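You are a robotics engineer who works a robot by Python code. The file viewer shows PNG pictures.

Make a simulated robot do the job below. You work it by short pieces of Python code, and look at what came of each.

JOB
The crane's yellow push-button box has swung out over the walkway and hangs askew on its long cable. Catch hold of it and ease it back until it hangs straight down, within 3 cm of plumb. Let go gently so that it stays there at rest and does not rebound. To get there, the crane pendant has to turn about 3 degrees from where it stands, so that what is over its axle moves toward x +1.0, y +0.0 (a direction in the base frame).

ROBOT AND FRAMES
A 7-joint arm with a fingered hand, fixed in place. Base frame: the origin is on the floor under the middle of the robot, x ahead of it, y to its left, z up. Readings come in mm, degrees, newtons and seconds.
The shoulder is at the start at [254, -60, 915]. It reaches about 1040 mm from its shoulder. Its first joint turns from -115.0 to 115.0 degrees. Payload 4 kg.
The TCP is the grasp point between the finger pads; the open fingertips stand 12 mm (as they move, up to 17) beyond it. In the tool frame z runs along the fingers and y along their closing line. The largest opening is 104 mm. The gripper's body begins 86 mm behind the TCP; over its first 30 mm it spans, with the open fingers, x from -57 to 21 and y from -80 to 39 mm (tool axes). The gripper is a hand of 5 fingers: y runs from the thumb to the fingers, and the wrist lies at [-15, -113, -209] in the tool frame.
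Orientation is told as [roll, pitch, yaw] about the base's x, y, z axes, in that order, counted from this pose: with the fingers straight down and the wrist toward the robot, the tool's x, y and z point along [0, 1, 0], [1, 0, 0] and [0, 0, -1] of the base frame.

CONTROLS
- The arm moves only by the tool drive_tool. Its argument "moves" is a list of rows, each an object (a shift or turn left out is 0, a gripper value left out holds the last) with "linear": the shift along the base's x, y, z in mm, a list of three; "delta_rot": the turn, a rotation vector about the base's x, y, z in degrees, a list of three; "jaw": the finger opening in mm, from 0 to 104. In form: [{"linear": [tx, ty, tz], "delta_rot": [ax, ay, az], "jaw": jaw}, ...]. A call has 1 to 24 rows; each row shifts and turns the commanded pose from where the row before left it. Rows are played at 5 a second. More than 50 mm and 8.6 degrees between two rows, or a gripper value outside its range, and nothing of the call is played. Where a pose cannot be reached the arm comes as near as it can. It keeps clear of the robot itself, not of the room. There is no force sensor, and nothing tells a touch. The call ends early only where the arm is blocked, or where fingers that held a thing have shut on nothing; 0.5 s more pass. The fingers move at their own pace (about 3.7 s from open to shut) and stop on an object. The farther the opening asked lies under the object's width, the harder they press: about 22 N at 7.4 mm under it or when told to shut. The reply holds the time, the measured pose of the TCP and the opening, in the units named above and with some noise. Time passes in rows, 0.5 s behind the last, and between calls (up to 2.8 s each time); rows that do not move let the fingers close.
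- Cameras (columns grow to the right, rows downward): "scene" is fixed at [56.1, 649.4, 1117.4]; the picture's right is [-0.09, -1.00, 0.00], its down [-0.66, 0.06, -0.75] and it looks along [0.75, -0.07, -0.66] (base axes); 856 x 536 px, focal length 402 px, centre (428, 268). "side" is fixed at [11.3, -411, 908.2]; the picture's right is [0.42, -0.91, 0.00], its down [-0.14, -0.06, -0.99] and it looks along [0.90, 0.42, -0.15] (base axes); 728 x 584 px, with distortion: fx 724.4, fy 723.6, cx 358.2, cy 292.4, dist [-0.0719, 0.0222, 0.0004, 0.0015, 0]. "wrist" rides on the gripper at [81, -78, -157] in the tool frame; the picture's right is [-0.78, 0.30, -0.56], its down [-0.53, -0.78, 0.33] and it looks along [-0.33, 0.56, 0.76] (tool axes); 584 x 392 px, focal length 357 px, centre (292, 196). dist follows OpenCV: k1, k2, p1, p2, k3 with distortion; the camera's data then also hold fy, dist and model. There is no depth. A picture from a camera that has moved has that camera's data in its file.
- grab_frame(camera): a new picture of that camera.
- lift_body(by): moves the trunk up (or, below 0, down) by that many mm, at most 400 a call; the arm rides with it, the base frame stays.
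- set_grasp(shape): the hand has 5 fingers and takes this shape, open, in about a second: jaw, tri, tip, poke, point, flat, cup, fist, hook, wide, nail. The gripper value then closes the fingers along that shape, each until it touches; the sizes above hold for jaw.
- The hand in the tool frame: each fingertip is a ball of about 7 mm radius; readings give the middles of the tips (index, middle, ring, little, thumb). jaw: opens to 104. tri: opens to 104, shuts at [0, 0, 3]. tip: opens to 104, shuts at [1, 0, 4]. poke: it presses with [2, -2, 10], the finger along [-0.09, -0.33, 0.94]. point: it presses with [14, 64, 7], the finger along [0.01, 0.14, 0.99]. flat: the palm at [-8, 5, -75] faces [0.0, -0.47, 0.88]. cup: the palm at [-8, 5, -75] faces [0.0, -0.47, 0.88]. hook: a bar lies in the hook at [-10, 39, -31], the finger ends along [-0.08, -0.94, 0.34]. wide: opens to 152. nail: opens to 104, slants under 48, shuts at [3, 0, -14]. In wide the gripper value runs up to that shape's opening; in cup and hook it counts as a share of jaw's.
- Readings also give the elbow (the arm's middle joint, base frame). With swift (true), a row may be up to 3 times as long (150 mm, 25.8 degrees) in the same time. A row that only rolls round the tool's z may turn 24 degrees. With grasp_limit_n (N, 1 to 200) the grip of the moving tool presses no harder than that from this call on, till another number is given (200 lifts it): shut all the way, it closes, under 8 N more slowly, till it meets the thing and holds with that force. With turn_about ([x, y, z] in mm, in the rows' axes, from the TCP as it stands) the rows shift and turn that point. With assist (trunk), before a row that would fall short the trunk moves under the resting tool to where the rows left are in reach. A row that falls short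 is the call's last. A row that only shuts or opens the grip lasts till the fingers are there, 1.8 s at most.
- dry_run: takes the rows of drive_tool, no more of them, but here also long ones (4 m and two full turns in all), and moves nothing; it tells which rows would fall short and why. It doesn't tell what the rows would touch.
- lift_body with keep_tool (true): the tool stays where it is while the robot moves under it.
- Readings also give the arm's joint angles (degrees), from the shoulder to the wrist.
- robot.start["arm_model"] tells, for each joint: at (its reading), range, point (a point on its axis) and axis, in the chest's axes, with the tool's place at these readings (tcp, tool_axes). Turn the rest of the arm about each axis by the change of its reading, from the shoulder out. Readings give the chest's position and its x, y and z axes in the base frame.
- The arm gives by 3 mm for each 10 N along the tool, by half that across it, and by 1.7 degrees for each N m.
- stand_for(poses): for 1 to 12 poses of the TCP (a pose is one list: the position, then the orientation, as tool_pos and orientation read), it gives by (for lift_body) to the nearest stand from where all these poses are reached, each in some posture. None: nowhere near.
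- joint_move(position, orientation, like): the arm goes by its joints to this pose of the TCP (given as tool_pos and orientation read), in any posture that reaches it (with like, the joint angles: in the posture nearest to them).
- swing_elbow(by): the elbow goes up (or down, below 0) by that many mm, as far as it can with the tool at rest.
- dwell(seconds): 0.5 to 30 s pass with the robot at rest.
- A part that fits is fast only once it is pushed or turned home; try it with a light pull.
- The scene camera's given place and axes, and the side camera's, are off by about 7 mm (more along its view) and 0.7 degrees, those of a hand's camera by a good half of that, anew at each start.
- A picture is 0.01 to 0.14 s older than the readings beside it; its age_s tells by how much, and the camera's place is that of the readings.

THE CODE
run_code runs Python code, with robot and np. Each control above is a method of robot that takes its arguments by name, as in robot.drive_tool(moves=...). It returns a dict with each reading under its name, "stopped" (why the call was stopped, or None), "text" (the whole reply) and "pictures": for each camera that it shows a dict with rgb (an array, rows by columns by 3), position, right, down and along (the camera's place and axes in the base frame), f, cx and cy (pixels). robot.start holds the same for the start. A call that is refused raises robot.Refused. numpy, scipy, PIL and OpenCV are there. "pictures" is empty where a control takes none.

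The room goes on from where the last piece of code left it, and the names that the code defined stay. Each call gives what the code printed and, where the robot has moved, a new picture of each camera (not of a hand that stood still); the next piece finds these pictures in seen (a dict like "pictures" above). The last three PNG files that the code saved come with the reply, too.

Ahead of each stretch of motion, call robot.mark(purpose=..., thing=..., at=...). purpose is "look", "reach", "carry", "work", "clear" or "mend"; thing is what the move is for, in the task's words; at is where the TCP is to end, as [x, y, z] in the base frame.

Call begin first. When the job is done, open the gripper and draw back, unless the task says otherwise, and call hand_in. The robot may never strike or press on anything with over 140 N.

Request:
begin()

```text
The code runs in /workdir/runs/start0.
clock: 0.0
tool_pos: [725.4, 130.1, 790.0]
orientation: [0.0, 0.0, -0.1]
opening: 103.6
shape: jaw
fingertips: [[6.3, 57.9, 3.3], [-11.1, 58.9, 4.2], [-28.0, 58.8, -0.2], [-43.3, 56.9, -19.0], [-0.1, -58.9, 1.6]]
joint angles: [-59.5, 23.2, -38.7, 131.0, 31.9, -3.6, -4.9]
elbow: [376.7, 98.1, 1296.0]
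trunk travel left (down, up): [-450.0, 460.0]
chest position: [254.0, 0.4, 917.8]
chest axes: [[1.0, -0.0002, -0.0005], [0.0002, 1.0, -0.0001], [0.0005, 0.0001, 1.0]]
at 0 s; pictures: scene, wrist, side
```

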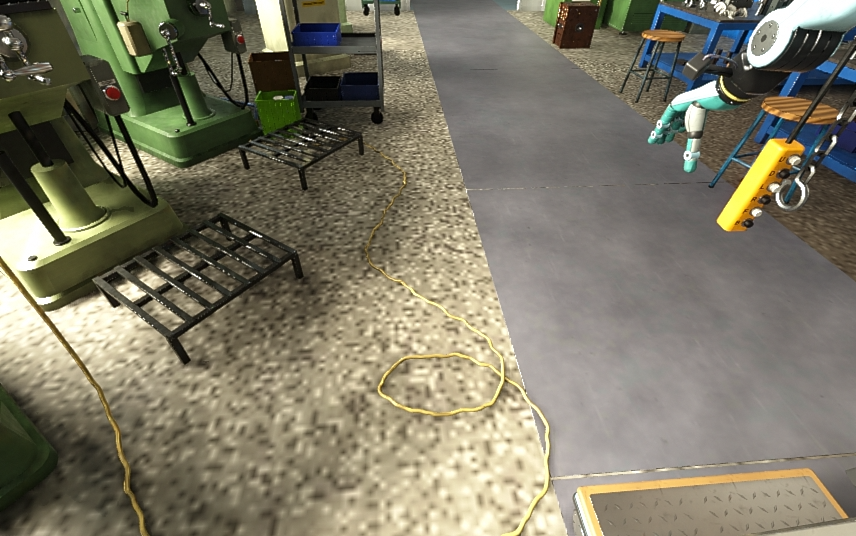

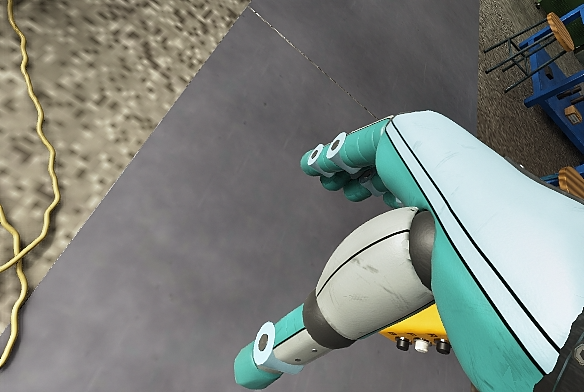

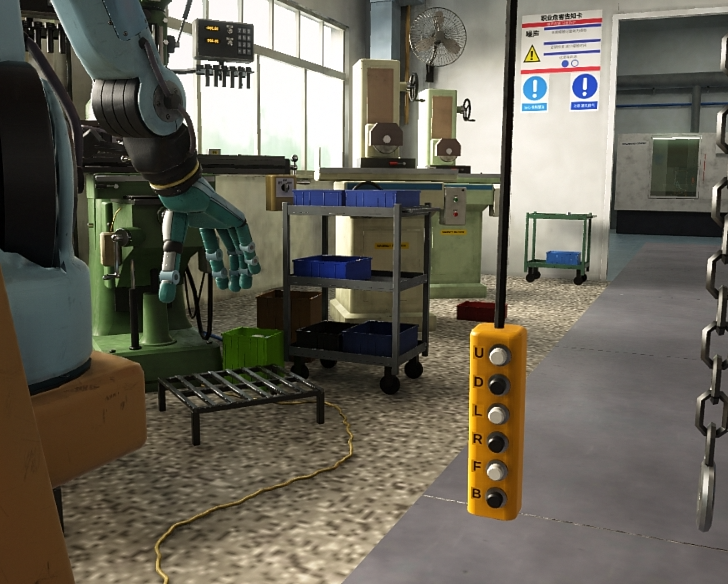

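```python
from PIL import Image
import json
s=robot.start
print(s.keys())
for k,v in s.items():
    if k not in('pictures',): print(k,v)
for k,p in s['pictures'].items():
    print(k,{a:b for a,b in p.items() if a!='rgb'})
    Image.fromarray(p['rgb']).save(f's_{k}.png')
def crop(p,box,sc,name):
    im=Image.fromarray(p['rgb'] if isinstance(p,dict) else p).crop(box)
    im=im.resize((im.width*sc,im.height*sc),Image.BICUBIC); im.save(name)
crop(s['pictures']['scene'],(690,0,856,250),4,'a.png')
crop(s['pictures']['side'],(440,290,560,540),4,'b.png')
```

```text
dict_keys(['stopped', 'text', 'clock', 'tool_pos', 'orientation', 'opening', 'shape', 'fingertips', 'joint angles', 'elbow', 'trunk travel left (down, up)', 'chest position', 'chest axes', 'pictures', 'arm_model'])
stopped None
text clock: 0.0
tool_pos: [725.4, 130.1, 790.0]
orientation: [0.0, 0.0, -0.1]
opening: 103.6
shape: jaw
fingertips: [[6.3, 57.9, 3.3], [-11.1, 58.9, 4.2], [-28.0, 58.8, -0.2], [-43.3, 56.9, -19.0], [-0.1, -58.9, 1.6]]
joint angles: [-59.5, 23.2, -38.7, 131.0, 31.9, -3.6, -4.9]
elbow: [376.7, 98.1, 1296.0]
trunk travel left (down, up): [-450.0, 460.0]
chest position: [254.0, 0.4, 917.8]
chest axes: [[1.0, -0.0002, -0.0005], [0.0002, 1.0, -0.0001], [0.0005, 0.0001, 1.0]]
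clock 0.0
tool_pos [725.4, 130.1, 790.0]
orientation [0.0, 0.0, -0.1]
opening 103.6
shape jaw
fingertips [[6.3, 57.9, 3.3], [-11.1, 58.9, 4.2], [-28.0, 58.8, -0.2], [-43.3, 56.9, -19.0], [-0.1, -58.9, 1.6]]
joint angles [-59.5, 23.2, -38.7, 131.0, 31.9, -3.6, -4.9]
elbow [376.7, 98.1, 1296.0]
trunk travel left (down, up) [-450.0, 460.0]
chest position [254.0, 0.4, 917.8]
chest axes [[1.0, -0.0002, -0.0005], [0.0002, 1.0, -0.0001], [0.0005, 0.0001, 1.0]]
arm_model {'at': [-59.48, 23.17, -38.67, 130.95, 31.91, -3.59, -4.95], 'range': [[-112.0, 112.0], [-18.0, 155.0], [-147.0, 147.0], [2.0, 147.0], [-164.0, 164.0], [-115.0, 115.0], [-172.0, 172.0]], 'point': [[-0.4, -60.1, -101.8], [-0.4, -60.1, -1.8], [24.9, -17.0, 115.2], [120.3, 95.6, 375.8], [216.3, 114.4, 295.1], [357.3, 115.8, 81.8], [399.4, 115.8, 25.9]], 'axis': [[0.0005, 0.0001, -1.0], [-0.8614, 0.5079, -0.0004], [0.1994, 0.3389, 0.9195], [-0.3808, 0.8914, -0.2459], [0.5512, 0.0053, -0.8343], [0.0691, 0.9963, 0.052], [0.6022, -0.0001, -0.7983]], 'slides': [False, False, False, False, False, False, False], 'tcp': [470.8, 130.8, -127.4], 'tool_axes': [[0.0003, 1.0, 0.0001], [1.0, -0.0003, 0.0005], [0.0005, 0.0001, -1.0]]}
scene {'position': array([  56.1,  649.4, 1117.4]), 'right': array([-0.0927, -0.9957,  0.    ]), 'down': array([-0.6566,  0.0611, -0.7517]), 'along': array([ 0.7485, -0.0697, -0.6595]), 'f': 401.5, 'cx': 428.0, 'cy': 268.0, 'age_s': 0.05}
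wrist {'position': array([647.3, 212.8, 948.5]), 'right': array([ 0.2967, -0.7759,  0.5566]), 'down': array([-0.7773, -0.5349, -0.3311]), 'along': array([ 0.5547, -0.3345, -0.762 ]), 'f': 357.1, 'cx': 292.0, 'cy': 196.0, 'age_s': 0.024}
side {'position': array([  11.3, -411. ,  908.2]), 'right': array([ 0.4246, -0.9054,  0.    ]), 'down': array([-0.1369, -0.0642, -0.9885]), 'along': array([ 0.895 ,  0.4197, -0.1513]), 'f': 724.4, 'cx': 358.2, 'cy': 292.4, 'fy': 723.6, 'dist': array([-0.0719,  0.0222,  0.0004,  0.0015,  0.    ]), 'model': 'radial', 'age_s': 0.047}
at 0 s; pictures: s_side.png, a.png, b.png
```

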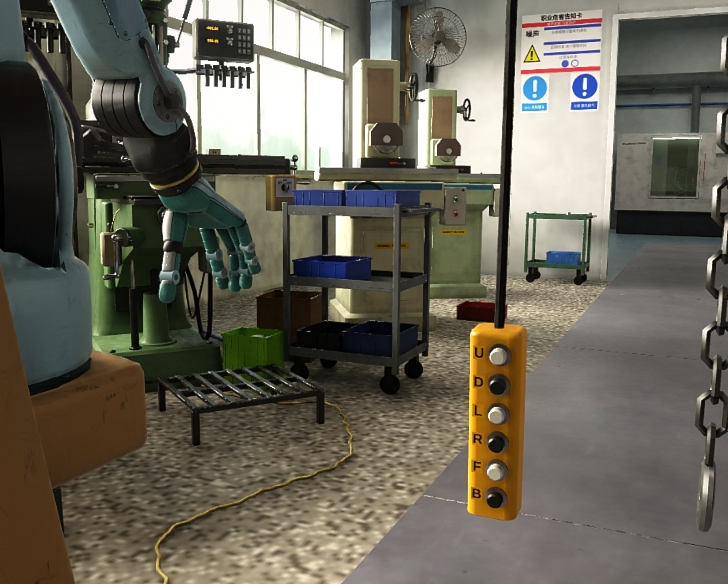

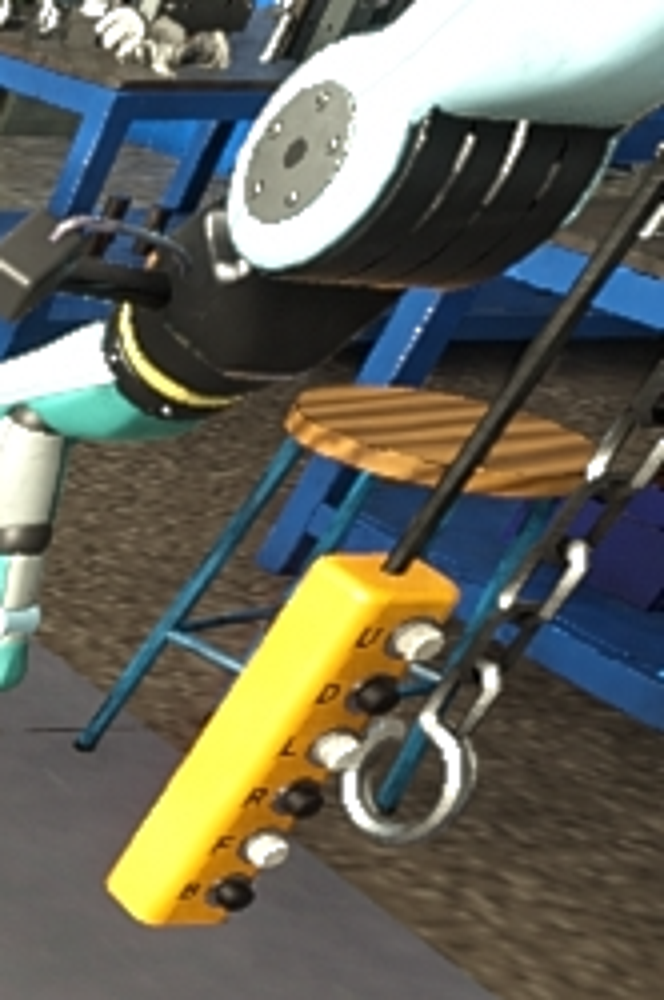

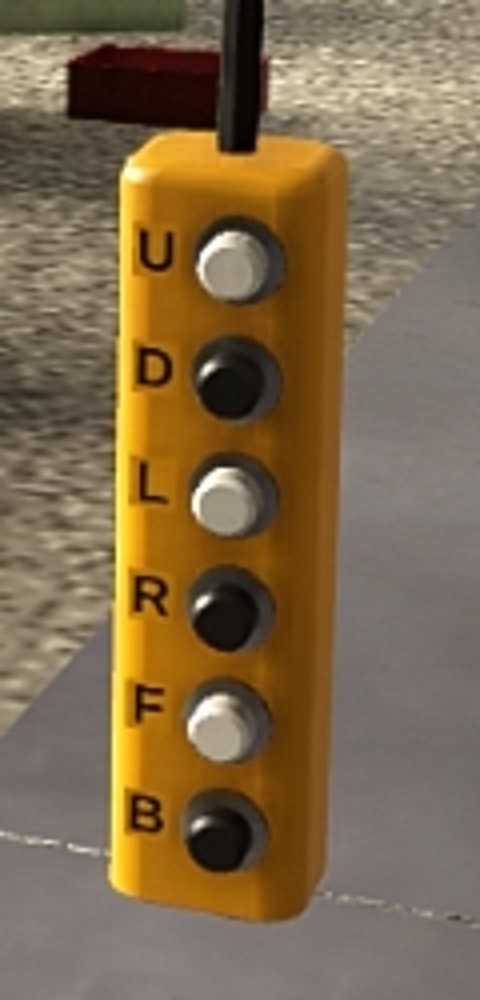

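```python
import cv2
def ray(p,u,v):
    if 'dist' in p:
        K=np.array([[p['f'],0,p['cx']],[0,p['fy'],p['cy']],[0,0,1]])
        x,y=cv2.undistortPoints(np.array([[[u,v]]],float),K,np.array(p['dist'])).ravel()
    else:
        x=(u-p['cx'])/p['f'];y=(v-p['cy'])/p['f']
    d=np.array(p['along'])+x*np.array(p['right'])+y*np.array(p['down'])
    return np.array(p['position'],float),d/np.linalg.norm(d)
def proj(p,X):
    d=np.array(X,float)-p['position']
    c=np.array([d@p['right'],d@p['down'],d@p['along']])
    if 'dist' in p:
        K=np.array([[p['f'],0,p['cx']],[0,p['fy'],p['cy']],[0,0,1]])
        return cv2.projectPoints(c.reshape(1,3),np.zeros(3),np.zeros(3),K,np.array(p['dist']))[0].ravel()
    return np.array([p['cx']+p['f']*c[0]/c[2],p['cy']+p['f']*c[1]/c[2]])
def tri(rs):
    A=np.zeros((3,3));b=np.zeros(3)
    for o,d in rs:
        M=np.eye(3)-np.outer(d,d);A+=M;b+=M@o
    X=np.linalg.solve(A,b)
    return X,[np.linalg.norm(np.cross(X-o,d)) for o,d in rs]
P=s['pictures'];sc=P['scene'];sd=P['side'];wr=P['wrist']
def S(u,v): return ray(sc,690+u/4-.375,v/4-.375)
def D(u,v): return ray(sd,440+u/4-.375,290+v/4-.375)
for n,a,b in [('cable entry',(393,568),(237,150)),('U',(425,640),(228,265)),('D',(383,696),(226,385)),('L',(343,752),(223,503)),('R',(305,802),(221,617)),('F',(270,852),(218,730)),('B',(236,896),(216,842))]:
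    print(n,tri([S(*a),D(*b)]))
R=np.array([[0,1,0],[1,0,0],[0,0,-1]]).T
for t in s['fingertips']:
    X=np.array(s['tool_pos'])+R@t
    print(X,proj(sc,X),proj(sd,X),proj(wr,X))
fr=[robot.grab_frame(camera='side') for i in range(3)]
print(fr[0].keys(), [f.get('clock') for f in fr]); print(fr[0]['text'])
crop(sd,(140,160,280,320),5,'a.png')
crop(sc,(630,70,750,190),6,'b.png')
crop(wr,(360,280,480,370),6,'c.png')
```

```text
cable entry (array([ 820.61030819, -211.10891895,  744.50787226]), [np.float64(2.0209903838295467), np.float64(2.020990383829366)])
U (array([ 786.33501383, -218.07742837,  718.70917162]), [np.float64(1.9537359747729481), np.float64(1.9537359747729113)])
D (array([ 789.06259194, -217.98712327,  683.63802881]), [np.float64(2.1258983726190395), np.float64(2.1258983726191434)])
L (array([ 790.831192  , -217.67550874,  647.9559819 ]), [np.float64(1.5785919449932535), np.float64(1.5785919449931891)])
R (array([ 793.78223887, -217.50989836,  612.96079517]), [np.float64(1.5973723513490927), np.float64(1.5973723513490716)])
F (array([ 795.28914178, -217.30771453,  577.57755488]), [np.float64(1.1653372000284736), np.float64(1.1653372000287099)])
B (array([ 798.44884132, -217.34936932,  542.31990591]), [np.float64(1.8683341556340185), np.float64(1.8683341556339368)])
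[783.3 136.4 786.7] [651.03510959 137.09297425] [229.14501515 276.48375653] [307.24027636 178.04926346]
[784.3 119.  785.8] [658.96428516 136.98756417] [240.74684636 277.81490207] [327.29904097 192.22365014]
[784.2 102.1 790.2] [667.94560044 134.54447219] [251.62784442 275.14655133] [350.70422168 203.97110267]
[782.3  86.8 809. ] [679.70854376 125.32175449] [260.64734019 261.23212869] [388.21387415 209.8316978 ]
[666.5 130.  788.4] [688.4333888  163.27155989] [174.90782299 287.21989187] [249.30537758 379.45663558]
dict_keys(['stopped', 'text', 'taken', 'pictures']) [None, None, None]
taken
at 0 s; pictures: a.png, b.png, c.png
```

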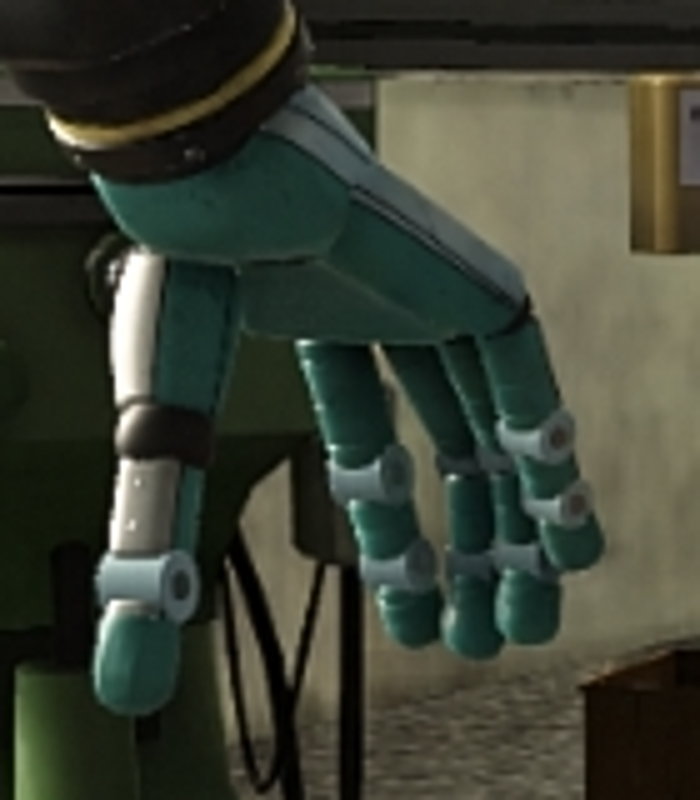

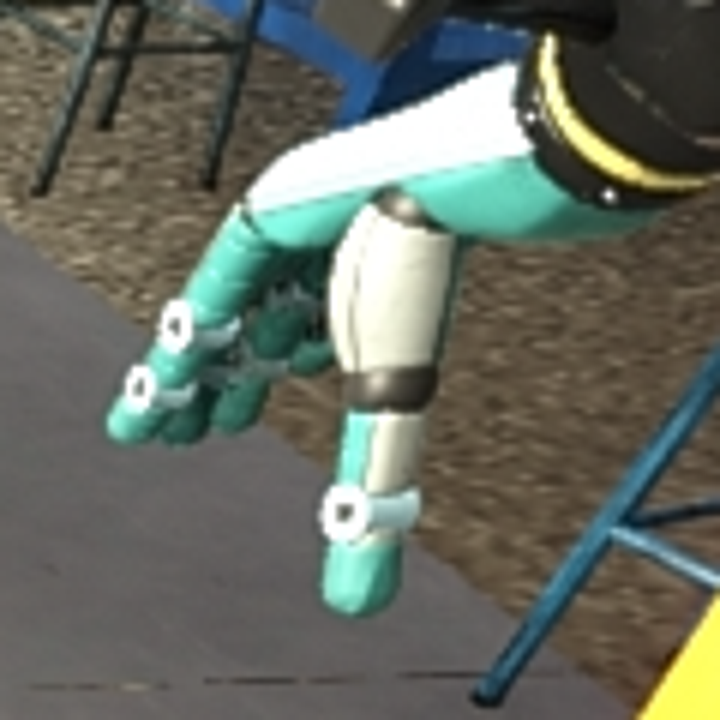

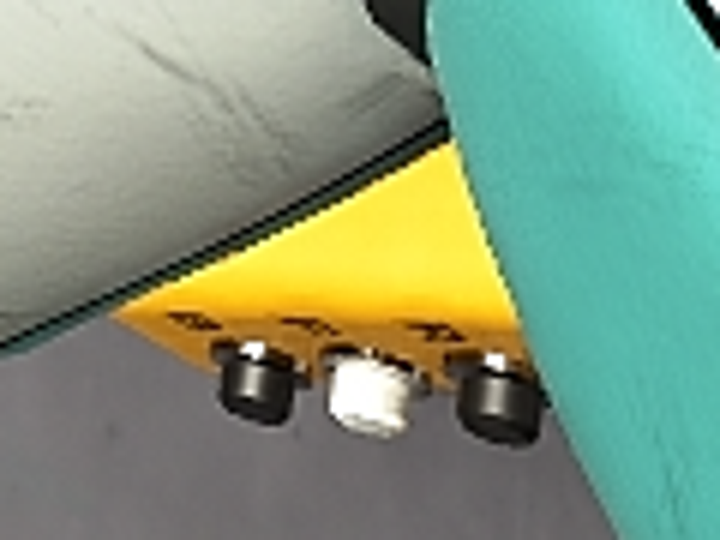

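```python
def avg(cam,n=8):
    fs=[robot.grab_frame(camera=cam)['pictures'][cam] for i in range(n)]
    p=dict(fs[-1]); p['rgbf']=np.mean([f['rgb'].astype(float) for f in fs],0); p['rgb']=np.clip(p['rgbf']+.5,0,255).astype(np.uint8)
    return p
sd0=avg('side');sc0=avg('scene');wr0=avg('wrist')
print(np.abs(sd0['rgbf']-sd['rgb']).mean(), np.abs(sd0['rgbf']-sd['rgb'])[320:520,460:530].mean())
def segs(p,minlen=25):
    g=cv2.cvtColor(p['rgb'],cv2.COLOR_RGB2GRAY)
    L=cv2.createLineSegmentDetector(cv2.LSD_REFINE_ADV).detect(g)[0].reshape(-1,4)
    out=[]
    for l in L:
        ln=np.hypot(l[0]-l[2],l[1]-l[3])
        if ln<minlen: continue
        a=ray(p,l[0],l[1])[1];b=ray(p,l[2],l[3])[1]
        n=np.cross(a,b);n/=np.linalg.norm(n)
        out.append((l,ln,n))
    return out
from PIL import ImageDraw
for nm,p in(('side',sd0),('scene',sc0)):
    sg=segs(p,25 if nm=='side' else 18)
    im=Image.fromarray(p['rgb']).resize((p['rgb'].shape[1]*2,p['rgb'].shape[0]*2),Image.BICUBIC);d=ImageDraw.Draw(im)
    print(nm)
    for i,(l,ln,n) in enumerate(sg):
        if n@p['right']<0:n=-n
        if abs(n[2])<np.sin(np.radians(3.5)):
            d.line([float(x) for x in l*2+1],fill=(255,0,0));d.text((l[0]+l[2],l[1]+l[3]),str(i),fill=(0,255,255))
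            print(i,np.round(l),round(float(ln)),round(np.degrees(np.arcsin(n[2])),2),round(np.degrees(np.arctan2(n[0],-n[1])),1))
    im.save(nm+'_l.png')
```

```text
0.6435505223229966 0.6480208333333334
side
0 [517.   1. 504. 327.] 327 -0.67 13.4
2 [710. 288. 712. 258.] 30 0.6 -1.3
5 [606. 278. 618.  19.] 259 -0.21 5.9
6 [725.  69. 725.  38.] 31 1.55 -1.6
11 [253.  26. 253.  59.] 34 -0.61 33.3
12 [495. 327. 507.   0.] 327 -0.71 14.1
15 [724. 216. 721. 247.] 32 -1.74 -2.0
16 [259.  56. 260. 153.] 98 -0.29 32.7
18 [591. 219. 589. 272.] 53 -0.11 7.3
21 [342. 166. 342.  81.] 85 -0.42 26.4
22 [418.  72. 417.  97.] 25 -1.37 20.7
24 [720. 321. 723. 292.] 29 -0.26 -2.2
26 [365. 126. 364. 154.] 29 -0.71 24.7
27 [719. 289. 716. 318.] 29 -1.94 -2.2
30 [351. 253. 351. 214.] 39 0.01 25.7
33 [361. 157. 361. 127.] 30 -0.58 25.0
34 [370.   1. 369.  58.] 57 -0.4 24.3
38 [536. 219. 534. 257.] 38 -0.21 11.3
41 [586. 259. 588. 219.] 40 -0.12 7.5
44 [721.  38. 720.  67.] 29 -0.1 -1.0
46 [528. 219. 527. 258.] 39 -0.1 11.9
47 [137. 317. 138. 347.] 30 -0.44 42.4
48 [391.  58. 391.   1.] 58 -0.64 22.8
49 [319. 173. 317. 147.] 26 2.88 28.2
52 [200.  77. 201. 152.] 75 -0.32 37.2
53 [257. 153. 256.  54.] 99 -0.46 33.0
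54 [342.  71. 343.  31.] 40 -0.54 26.4
55 [706. 504. 708. 473.] 31 1.49 -1.7
57 [482. 211. 480. 283.] 73 -0.37 15.4
58 [523. 271. 526. 212.] 59 -0.63 12.1
59 [714. 394. 717. 363.] 31 -0.55 -2.3
61 [469. 348. 468. 438.] 90 0.71 16.4
63 [335. 217. 335. 253.] 36 -0.29 26.9
64 [430. 212. 427. 354.] 143 -0.32 19.5
65 [531. 258. 533. 219.] 39 -0.28 11.6
66 [472. 512. 474. 337.] 175 0.78 16.0
67 [103. 263. 103. 232.] 31 -3.12 44.5
68 [131. 348. 131. 291.] 58 -2.37 42.5
70 [198. 151. 196.  76.] 75 -0.17 37.5
74 [304. 168. 304.  69.] 99 -0.35 29.4
75 [ 95. 201.  98. 248.] 48 1.1 45.2
76 [274.   1. 274.  48.] 48 -0.54 31.7
77 [417. 127. 416. 167.] 40 -0.25 20.6
80 [352. 124. 351. 166.] 41 -1.2 25.7
81 [142. 294. 142. 334.] 40 -2.06 41.7
83 [306.  69. 307. 168.] 99 -0.3 29.2
85 [300.  16. 300.  57.] 41 -0.75 29.7
87 [345.  86. 345. 164.] 79 -0.24 26.2
88 [363. 126. 362.  59.] 66 0.92 24.7
89 [352.  66. 352. 123.] 58 -0.0 25.6
90 [468. 438. 467. 509.] 71 0.75 16.4
97 [327. 286. 328. 319.] 34 0.47 27.7
104 [725. 116. 724. 141.] 25 0.6 -1.7
105 [581. 259. 583. 221.] 39 -0.32 7.8
111 [586. 219. 584. 259.] 40 -0.13 7.6
113 [428. 144. 430.  89.] 55 -0.67 19.7
114 [423. 273. 424. 214.] 59 -0.72 19.9
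116 [207. 331. 207. 272.] 59 -2.25 36.7
117 [711. 506. 713. 471.] 35 1.4 -2.1
118 [289. 207. 289. 272.] 65 -0.56 30.5
120 [212. 277. 211. 334.] 58 -2.83 36.3
121 [699. 141. 696. 182.] 41 -0.19 0.1
126 [298.  54. 297.   9.] 45 0.03 29.8
127 [271.  47. 271.   1.] 46 0.31 31.7
129 [711. 331. 708. 356.] 25 -0.69 -1.7
131 [283. 289. 282. 212.] 78 -0.46 31.1
133 [322. 253. 322. 216.] 37 -0.57 28.0
136 [ 90. 279.  92. 354.] 75 -1.9 45.6
138 [399. 124. 399.  86.] 39 -0.29 22.0
143 [25. 49. 22. 22.] 28 3.41 49.0
144 [265. 209. 265. 178.] 31 -0.83 32.4
148 [324.  27. 324.  64.] 37 -0.28 27.8
150 [159. 409. 159. 383.] 26 -2.38 40.4
155 [617. 134. 614. 208.] 74 -0.17 5.7
158 [327. 216. 327. 254.] 39 0.14 27.6
161 [324. 392. 324. 417.] 25 -0.69 27.7
162 [257. 327. 256. 298.] 29 -0.66 33.1
164 [71. 62. 72. 98.] 36 -0.89 46.6
173 [345.  33. 345.  71.] 38 -0.66 26.3
178 [199. 414. 200. 443.] 29 -0.57 37.9
181 [135. 287. 133. 261.] 26 0.85 42.7
183 [ 89. 227.  90. 253.] 27 -0.33 45.7
184 [422. 338. 423. 283.] 55 -0.48 19.9
185 [ 76. 193.  78. 256.] 63 -1.7 46.5
186 [392. 322. 391. 356.] 34 -0.15 22.4
187 [192. 443. 191. 414.] 29 -0.19 38.6
188 [348. 151. 348.  87.] 64 0.08 25.9
190 [149. 343. 147. 296.] 48 0.21 41.7
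193 [ 89. 253.  89. 278.] 25 -1.71 45.7
199 [ 54. 166.  56. 231.] 65 -1.52 48.0
205 [118. 267. 118. 241.] 26 -2.18 43.5
211 [716. 476. 711. 524.] 49 -0.29 -2.9
214 [525. 373. 521. 504.] 131 0.42 11.8
216 [ 59. 213.  55. 168.] 45 1.21 47.8
217 [348.  73. 348.  33.] 40 -0.21 25.9
219 [612.  17. 609.  89.] 73 -0.45 6.4
220 [67. 89. 68. 61.] 29 -3.34 47.2
221 [287. 238. 286. 208.] 30 1.45 30.9
225 [521.  29. 520.  67.] 38 -0.67 13.0
226 [397. 316. 398. 278.] 38 -0.73 21.9
229 [274. 208. 272. 178.] 30 1.99 31.8
230 [398. 356. 397. 317.] 39 1.28 22.2
231 [393.  69. 393. 121.] 51 -0.21 22.5
235 [599. 101. 599.  73.] 27 1.04 7.0
237 [548. 101. 549.  74.] 26 -0.7 10.8
239 [399.  58. 400.   7.] 51 -0.56 22.1
242 [451.  98. 451. 136.] 38 0.42 17.9
243 [698. 528. 699. 501.] 28 2.65 -0.7
244 [ 52. 112.  55. 142.] 30 3.32 47.6
245 [400. 292. 399. 321.] 29 -0.34 21.7
248 [609.  89. 604. 203.] 114 -0.12 6.4
252 [570.  74. 569. 102.] 28 -0.97 9.3
253 [128. 288. 129. 316.] 27 -0.92 42.9
256 [665. 182. 668. 144.] 38 -0.28 2.1
260 [392. 291. 391. 318.] 27 -0.56 22.3
261 [521.  77. 520. 102.] 25 -0.67 12.9
262 [  1. 141.   4. 199.] 59 -0.48 51.5
265 [521. 336. 516. 511.] 175 0.43 12.2
266 [283. 359. 282. 332.] 28 -0.14 31.2
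267 [ 65. 189.  65. 224.] 35 -3.32 47.2
scene
1 [120. 114. 158. 199.] 93 -2.53 31.3
2 [120. 163. 132. 186.] 26 -0.54 34.2
3 [288.  50. 278.   0.] 50 -0.79 12.0
4 [ 42. 204.  64. 235.] 39 -0.69 42.7
5 [ 56. 241.  12. 183.] 73 -0.75 43.7
8 [143. 178. 114. 117.] 68 -1.6 32.3
16 [254.   0. 265.  46.] 47 0.06 14.6
19 [ 29. 169.  54. 208.] 47 -2.61 41.1
23 [ 44. 312.  59. 331.] 24 -3.16 47.3
26 [116.  24. 129.  53.] 32 0.13 28.6
29 [769. 137. 717. 219.] 97 -2.69 -47.5
39 [293.  54. 301.  94.] 41 -0.5 11.5
44 [797.  56. 809.  34.] 25 -0.26 -45.2
45 [136.  53. 125.  26.] 30 -2.55 27.6
50 [187. 121. 181. 104.] 19 -1.54 25.3
51 [176.  76. 193. 122.] 49 -0.87 24.9
53 [ 22. 177.  44. 207.] 37 0.15 43.0
54 [379.   4. 382.  49.] 45 -0.79 0.5
58 [552.  41. 557.  17.] 25 -1.74 -21.0
61 [524. 521. 538. 497.] 27 -1.4 -44.7
63 [655.  29. 660.  10.] 20 1.34 -31.3
64 [177. 338. 191. 361.] 27 -1.16 38.1
67 [788.  95. 802.  72.] 27 -1.07 -46.4
68 [110.   0. 118.  20.] 21 -0.54 28.2
69 [170.  18. 163.   0.] 19 -1.05 23.5
74 [729. 229. 744. 208.] 26 -3.45 -49.7
78 [745. 206. 757. 189.] 20 -2.8 -49.4
79 [253.  81. 248.  63.] 18 -0.69 16.9
81 [757. 189. 784. 149.] 48 -3.14 -49.5
84 [108.  62. 129. 106.] 49 -0.69 30.7
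86 [843.  34. 828.  58.] 29 0.17 -47.6
96 [ 41. 297.  19. 270.] 35 -2.71 46.9
97 [376.  29. 375.   1.] 29 -2.57 0.7
101 [180.  68. 172.  45.] 25 -0.1 24.4
104 [622.  29. 630.   0.] 30 -0.62 -28.3
107 [382.  52. 383.  79.] 28 -0.66 0.5
117 [135.  73. 103.  -0.] 80 -0.42 28.8
120 [244. 167. 239. 149.] 19 -1.49 20.5
130 [707.  52. 718.  25.] 30 0.04 -37.4
131 [283.   1. 290.  41.] 40 -1.99 11.3
134 [647.  70. 658.  42.] 30 -2.43 -32.8
135 [658.   2. 650.  29.] 28 0.58 -31.0
136 [194.  74. 201.  93.] 20 1.77 23.7
144 [559.  46. 565.  22.] 25 -2.39 -22.2
147 [791.  72. 779.  93.] 25 -0.47 -45.5
149 [296.  24. 292.   0.] 24 -1.65 10.4
160 [733.  51. 744.  30.] 23 -2.41 -40.2
162 [225.  52. 220.  33.] 19 -1.88 18.8
165 [614.   0. 608.  24.] 24 -0.35 -26.6
168 [80.  0. 97. 39.] 43 -2.36 30.4
169 [ 84. 189.  95. 205.] 20 1.5 39.5
172 [296.   0. 299.  23.] 23 -2.17 9.8
177 [182. 104. 172.  76.] 29 -2.57 24.9
179 [722.  31. 712.  52.] 23 -1.1 -38.2
184 [831.  80. 845.  59.] 26 -2.44 -49.2
188 [298. 254. 303. 277.] 23 -0.88 16.8
189 [ 91.   0. 103.  27.] 29 -1.22 29.7
201 [305.  53. 308.  76.] 23 -0.69 10.1
203 [337.   0. 340.  31.] 30 -1.26 5.3
205 [93. 36. 77.  0.] 39 -1.66 30.7
206 [106.  34. 122.  69.] 39 -0.16 29.9
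211 [772. 136. 782. 119.] 19 0.73 -46.6
218 [428. 511. 430. 534.] 24 1.79 0.3
222 [792. 137. 804. 119.] 22 -2.67 -49.3
223 [831.  74. 814.  99.] 31 -2.56 -49.0
232 [ 78. 130.  62. 106.] 28 3.26 37.4
235 [ 71. 215.  37. 170.] 57 2.33 42.4
244 [180. 157. 171. 138.] 21 0.82 28.5
246 [113.  60.  87.   0.] 65 -2.03 30.0
250 [291.  28. 286.   1.] 28 -1.43 11.0
253 [598.   8. 594.  26.] 18 0.97 -25.0
255 [600.  26. 606.   1.] 26 -1.6 -26.0
257 [785. 201. 795. 185.] 18 1.28 -50.6
259 [199. 116. 182.  77.] 42 2.43 25.2
271 [380.  74. 379.  42.] 33 -1.92 0.5
274 [56. 10. 73. 43.] 37 -0.44 32.9
279 [ 81.  85.  90. 103.] 20 -0.72 33.9
287 [ 50. 122.  73. 160.] 44 -0.37 38.1
293 [288.  53. 295.  87.] 35 -0.35 12.1
295 [ 34. 153.  19. 131.] 27 0.25 41.0
at 0 s; pictures: side_l.png, scene_l.png
```

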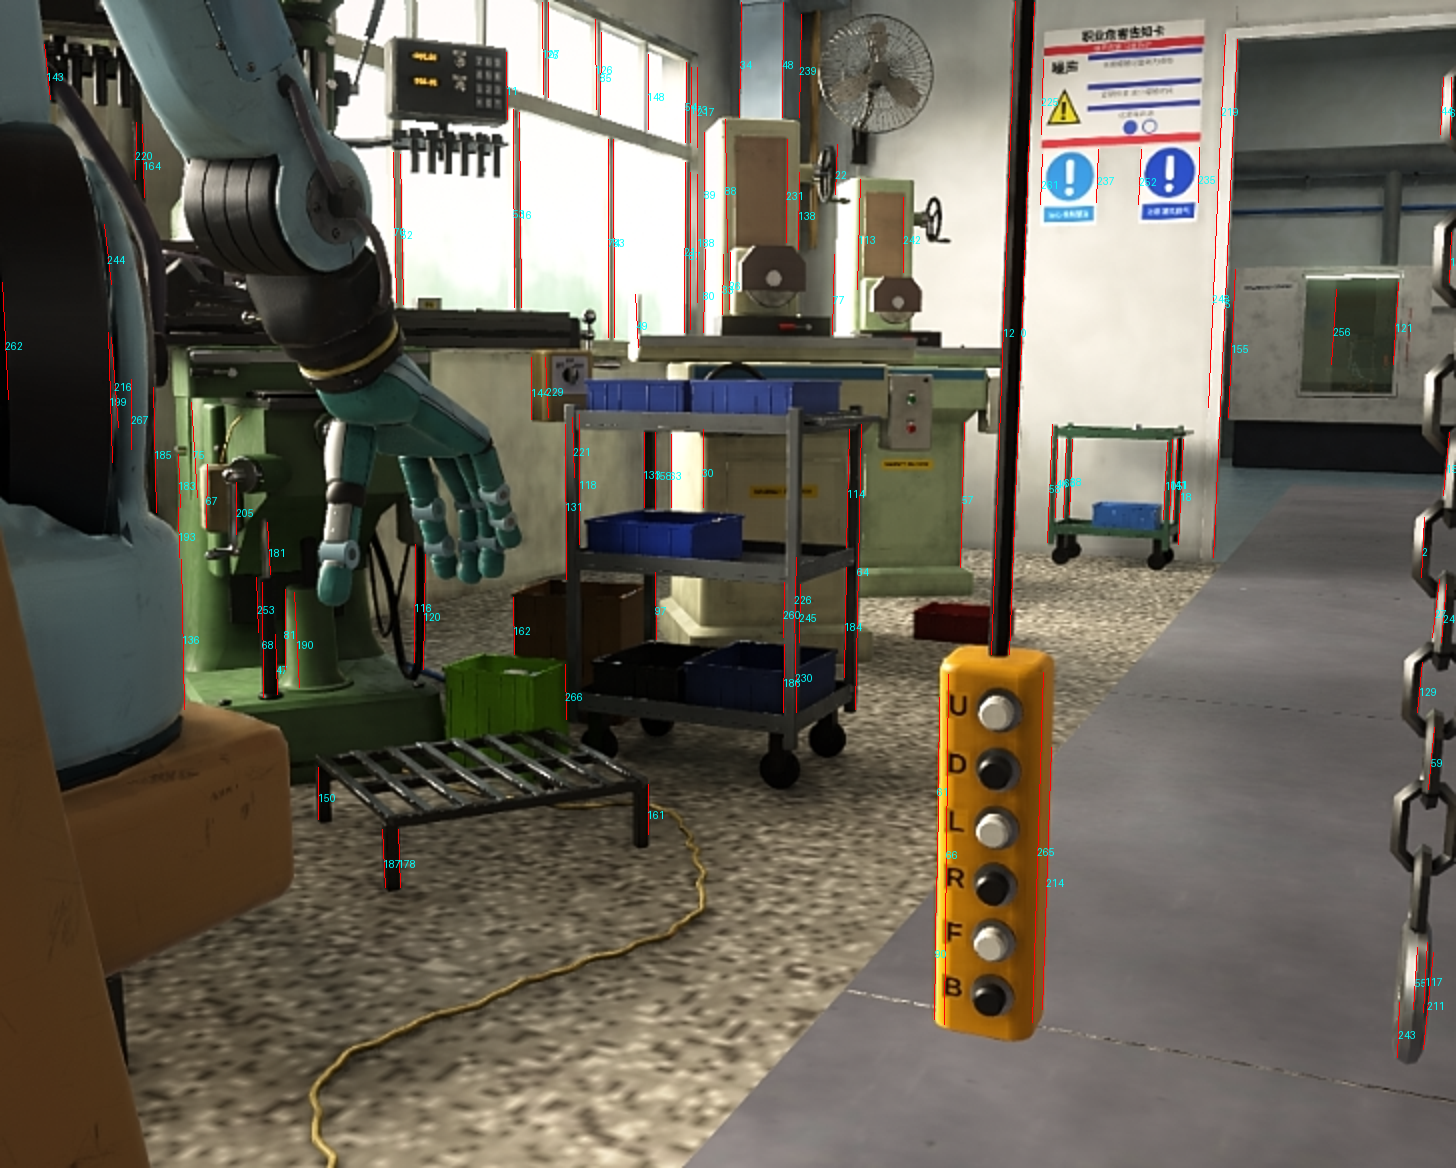

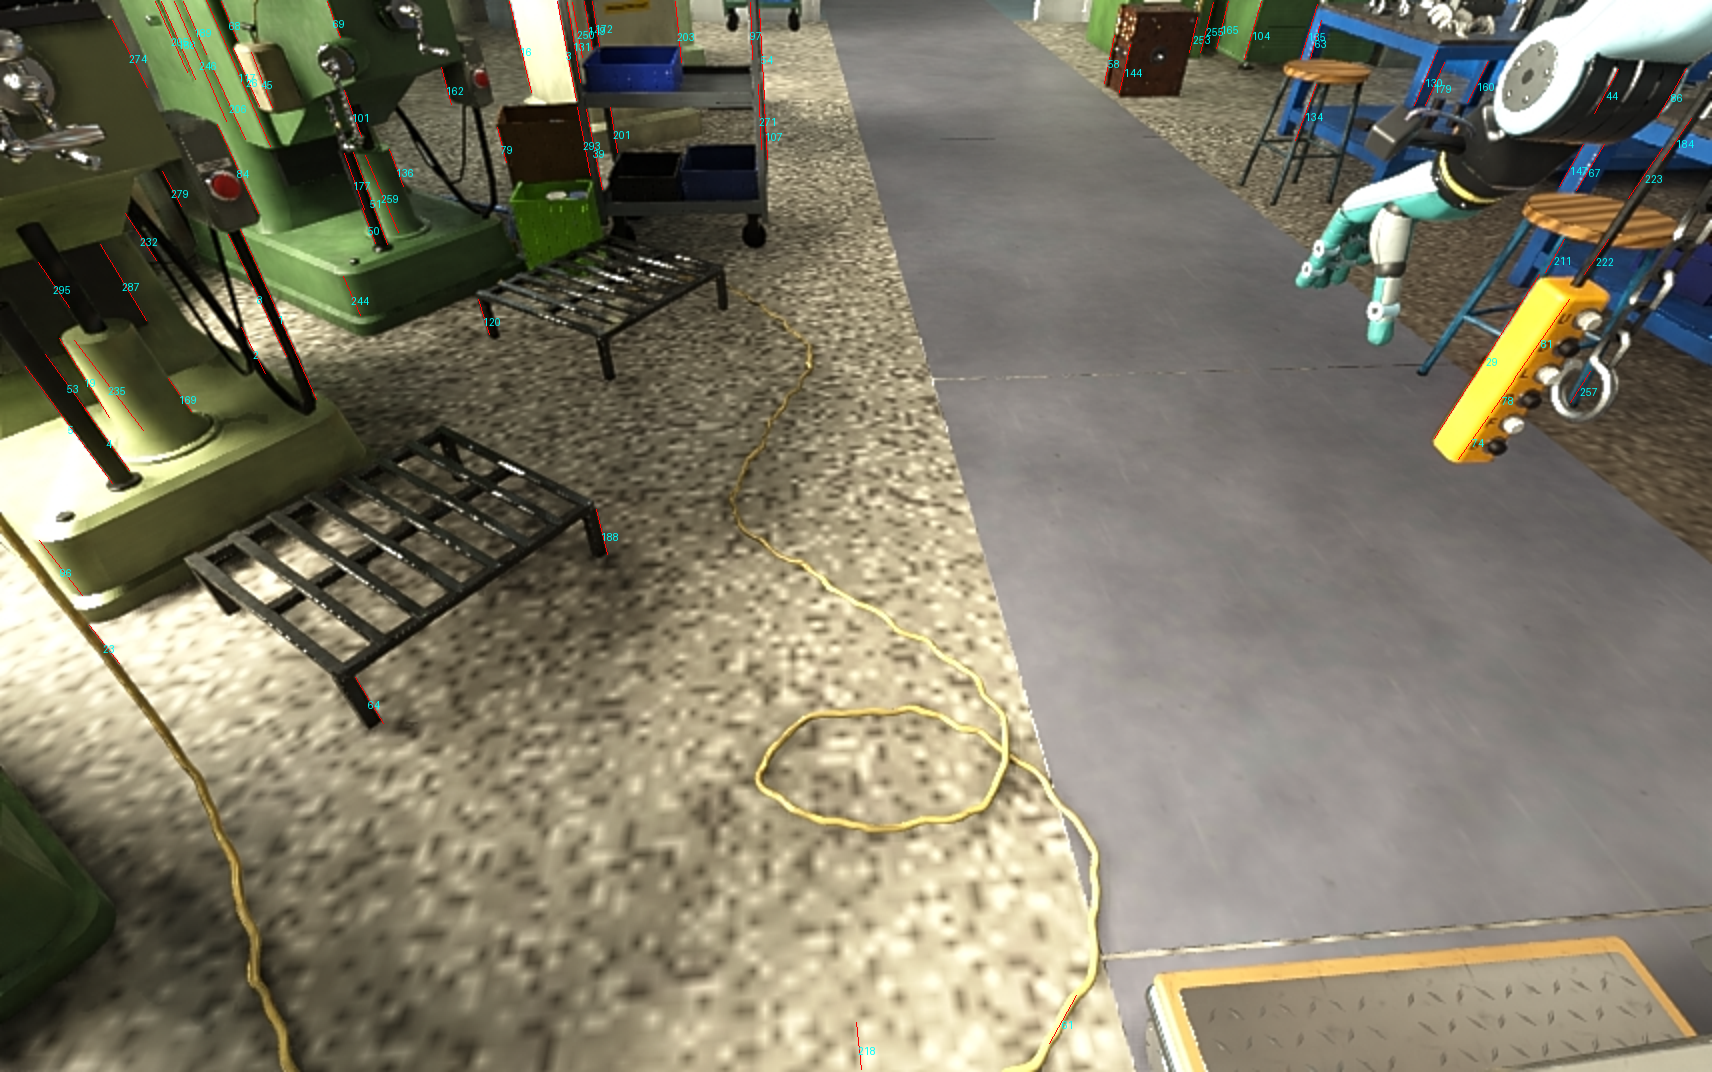

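```python
from scipy.spatial.transform import Rotation as Ro
from scipy.optimize import least_squares
from scipy.ndimage import map_coordinates, gaussian_filter
for nm,p,ml in(('side',sd0,45),('scene',sc0,40),('wrist',wr0,40)):
    sg=segs(p,ml)
    im=Image.fromarray(p['rgb']).resize((p['rgb'].shape[1]*2,p['rgb'].shape[0]*2),Image.BICUBIC);d=ImageDraw.Draw(im)
    print(nm)
    for i,(l,ln,n) in enumerate(sg):
        for ax,c in((0,(255,0,0)),(1,(0,255,0))):
            if abs(n[ax])<np.sin(np.radians(2)):
                d.line([float(x) for x in l*2+1],fill=c);d.text((l[0]+l[2],l[1]+l[3]),str(i),fill=(0,255,255))
                print(i,ax,np.round(l),round(float(ln)),round(np.degrees(np.arcsin(n[ax])),2))
    im.save(nm+'_l.png')
def floor(p,u,v):
    o,d=ray(p,u,v);return o-d*o[2]/d[2]
print(floor(sc0,467,189),floor(sd0,424,495),floor(wr0,250,6))
print(floor(sc0,551,479),floor(sc0,414,15),floor(sc0,708,183),floor(sc0,850,453),floor(sc0,855,277),floor(sc0,520,22))
print('ring',tri([ray(sd0,706,495),ray(sc0,792,194)]))
```

```text
side
1 0 [237. 154. 283. 156.] 46 0.74
5 0 [294. 189. 344. 190.] 50 -0.63
5 1 [294. 189. 344. 190.] 50 -0.07
9 1 [544.  52. 599.  49.] 55 0.2
10 1 [602.  26. 544.  30.] 58 -0.47
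11 1 [544.  42. 599.  38.] 55 0.28
13 1 [601.  52. 543.  55.] 58 -0.34
14 1 [599.  41. 544.  44.] 55 -0.38
15 1 [587. 219. 537. 218.] 50 -0.04
16 1 [653. 140. 702. 139.] 49 0.06
18 0 [254.  43. 341.  72.] 91 -0.57
24 1 [521.  69. 598.  66.] 78 0.32
29 1 [619.  19. 726.  13.] 107 0.45
30 1 [599.  70. 521.  74.] 79 -0.34
34 0 [377. 183. 441. 183.] 64 -0.37
34 1 [377. 183. 441. 183.] 64 0.72
40 1 [546.  27. 598.  23.] 53 0.22
41 0 [442. 181. 372. 180.] 70 0.17
41 1 [442. 181. 372. 180.] 70 -0.74
42 0 [614. 209. 709. 212.] 95 -1.99
42 1 [614. 209. 709. 212.] 95 0.22
48 0 [443. 184. 491. 185.] 48 -0.41
48 1 [443. 184. 491. 185.] 48 0.66
54 1 [392. 207. 288. 204.] 104 -0.63
57 0 [ 94. 179. 147. 181.] 53 -1.97
59 0 [141. 174.  94. 173.] 46 0.34
59 1 [141. 174.  94. 173.] 46 -1.4
62 1 [389. 282. 329. 277.] 60 -0.68
63 1 [618.  75. 723.  71.] 105 0.09
64 1 [617. 104. 691. 102.] 74 0.3
65 1 [726.   6. 612.  14.] 114 -0.27
66 0 [698. 197. 648. 196.] 50 0.94
66 1 [698. 197. 648. 196.] 50 0.66
72 1 [719. 237. 622. 234.] 98 -0.11
73 0 [413. 168. 362. 167.] 51 -0.66
73 1 [413. 168. 362. 167.] 51 -1.32
74 0 [441. 189. 382. 188.] 59 0.84
74 1 [441. 189. 382. 188.] 59 -0.66
77 1 [691. 107. 617. 108.] 74 -0.69
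82 0 [369. 178. 486. 181.] 116 -0.26
82 1 [369. 178. 486. 181.] 116 1.36
84 1 [601.   9. 523.  15.] 78 -0.22
86 1 [380. 356. 322. 349.] 58 -0.38
87 1 [383. 365. 338. 360.] 45 -0.14
89 1 [692.  94. 618.  95.] 74 -1.53
92 0 [203. 163. 283. 165.] 80 0.55
92 1 [203. 163. 283. 165.] 80 1.69
93 0 [283. 168. 204. 167.] 79 -0.41
93 1 [283. 168. 204. 167.] 79 -1.36
scene
17 0 [379.   4. 382.  49.] 45 -0.45
20 0 [603. 535. 589. 495.] 42 -0.86
26 1 [642. 470. 591. 474.] 51 -0.95
27 1 [591. 493. 808. 475.] 218 0.91
29 1 [406. 357. 457. 355.] 51 1.39
31 1 [733. 463. 692. 466.] 41 -1.46
33 0 [848. 516. 809. 467.] 62 0.13
35 1 [854. 521. 776. 533.] 79 1.39
36 0 [660.  11. 709.  28.] 52 -0.05
39 1 [589. 476. 641. 473.] 51 1.27
41 1 [686. 469. 736. 465.] 50 1.14
44 1 [752. 533. 832. 520.] 81 -1.98
45 1 [807. 468. 577. 487.] 231 -0.94
47 1 [362.  45. 294.  45.] 68 -0.94
49 1 [378. 100. 304. 100.] 74 -1.25
51 0 [810. 476. 841. 516.] 51 0.4
53 0 [596. 535. 580. 489.] 48 -0.93
wrist
23 1 [545. 100. 583. 145.] 59 0.34
[1953.45197224  259.65902127    0.        ] [1903.77663625  263.46512039    0.        ] [ 2.00659888e+03  2.73030246e+02 -1.13686838e-13]
[453.49425538 286.3526334    0.        ] [7064.30940984  207.54121901    0.        ] [ 1893.69952836 -1085.83600527     0.        ] [ 443.27087037 -559.34096435    0.        ] [ 1105.50618682 -1212.96474318     0.        ] [ 6400.83889263 -1233.93426404     0.        ]
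ring (array([ 931.28487009, -447.03322539,  535.08555735]), [np.float64(1.6142852788961342), np.float64(1.6142852788959656)])
at 0 s; pictures: side_l.png, scene_l.png, wrist_l.png
```

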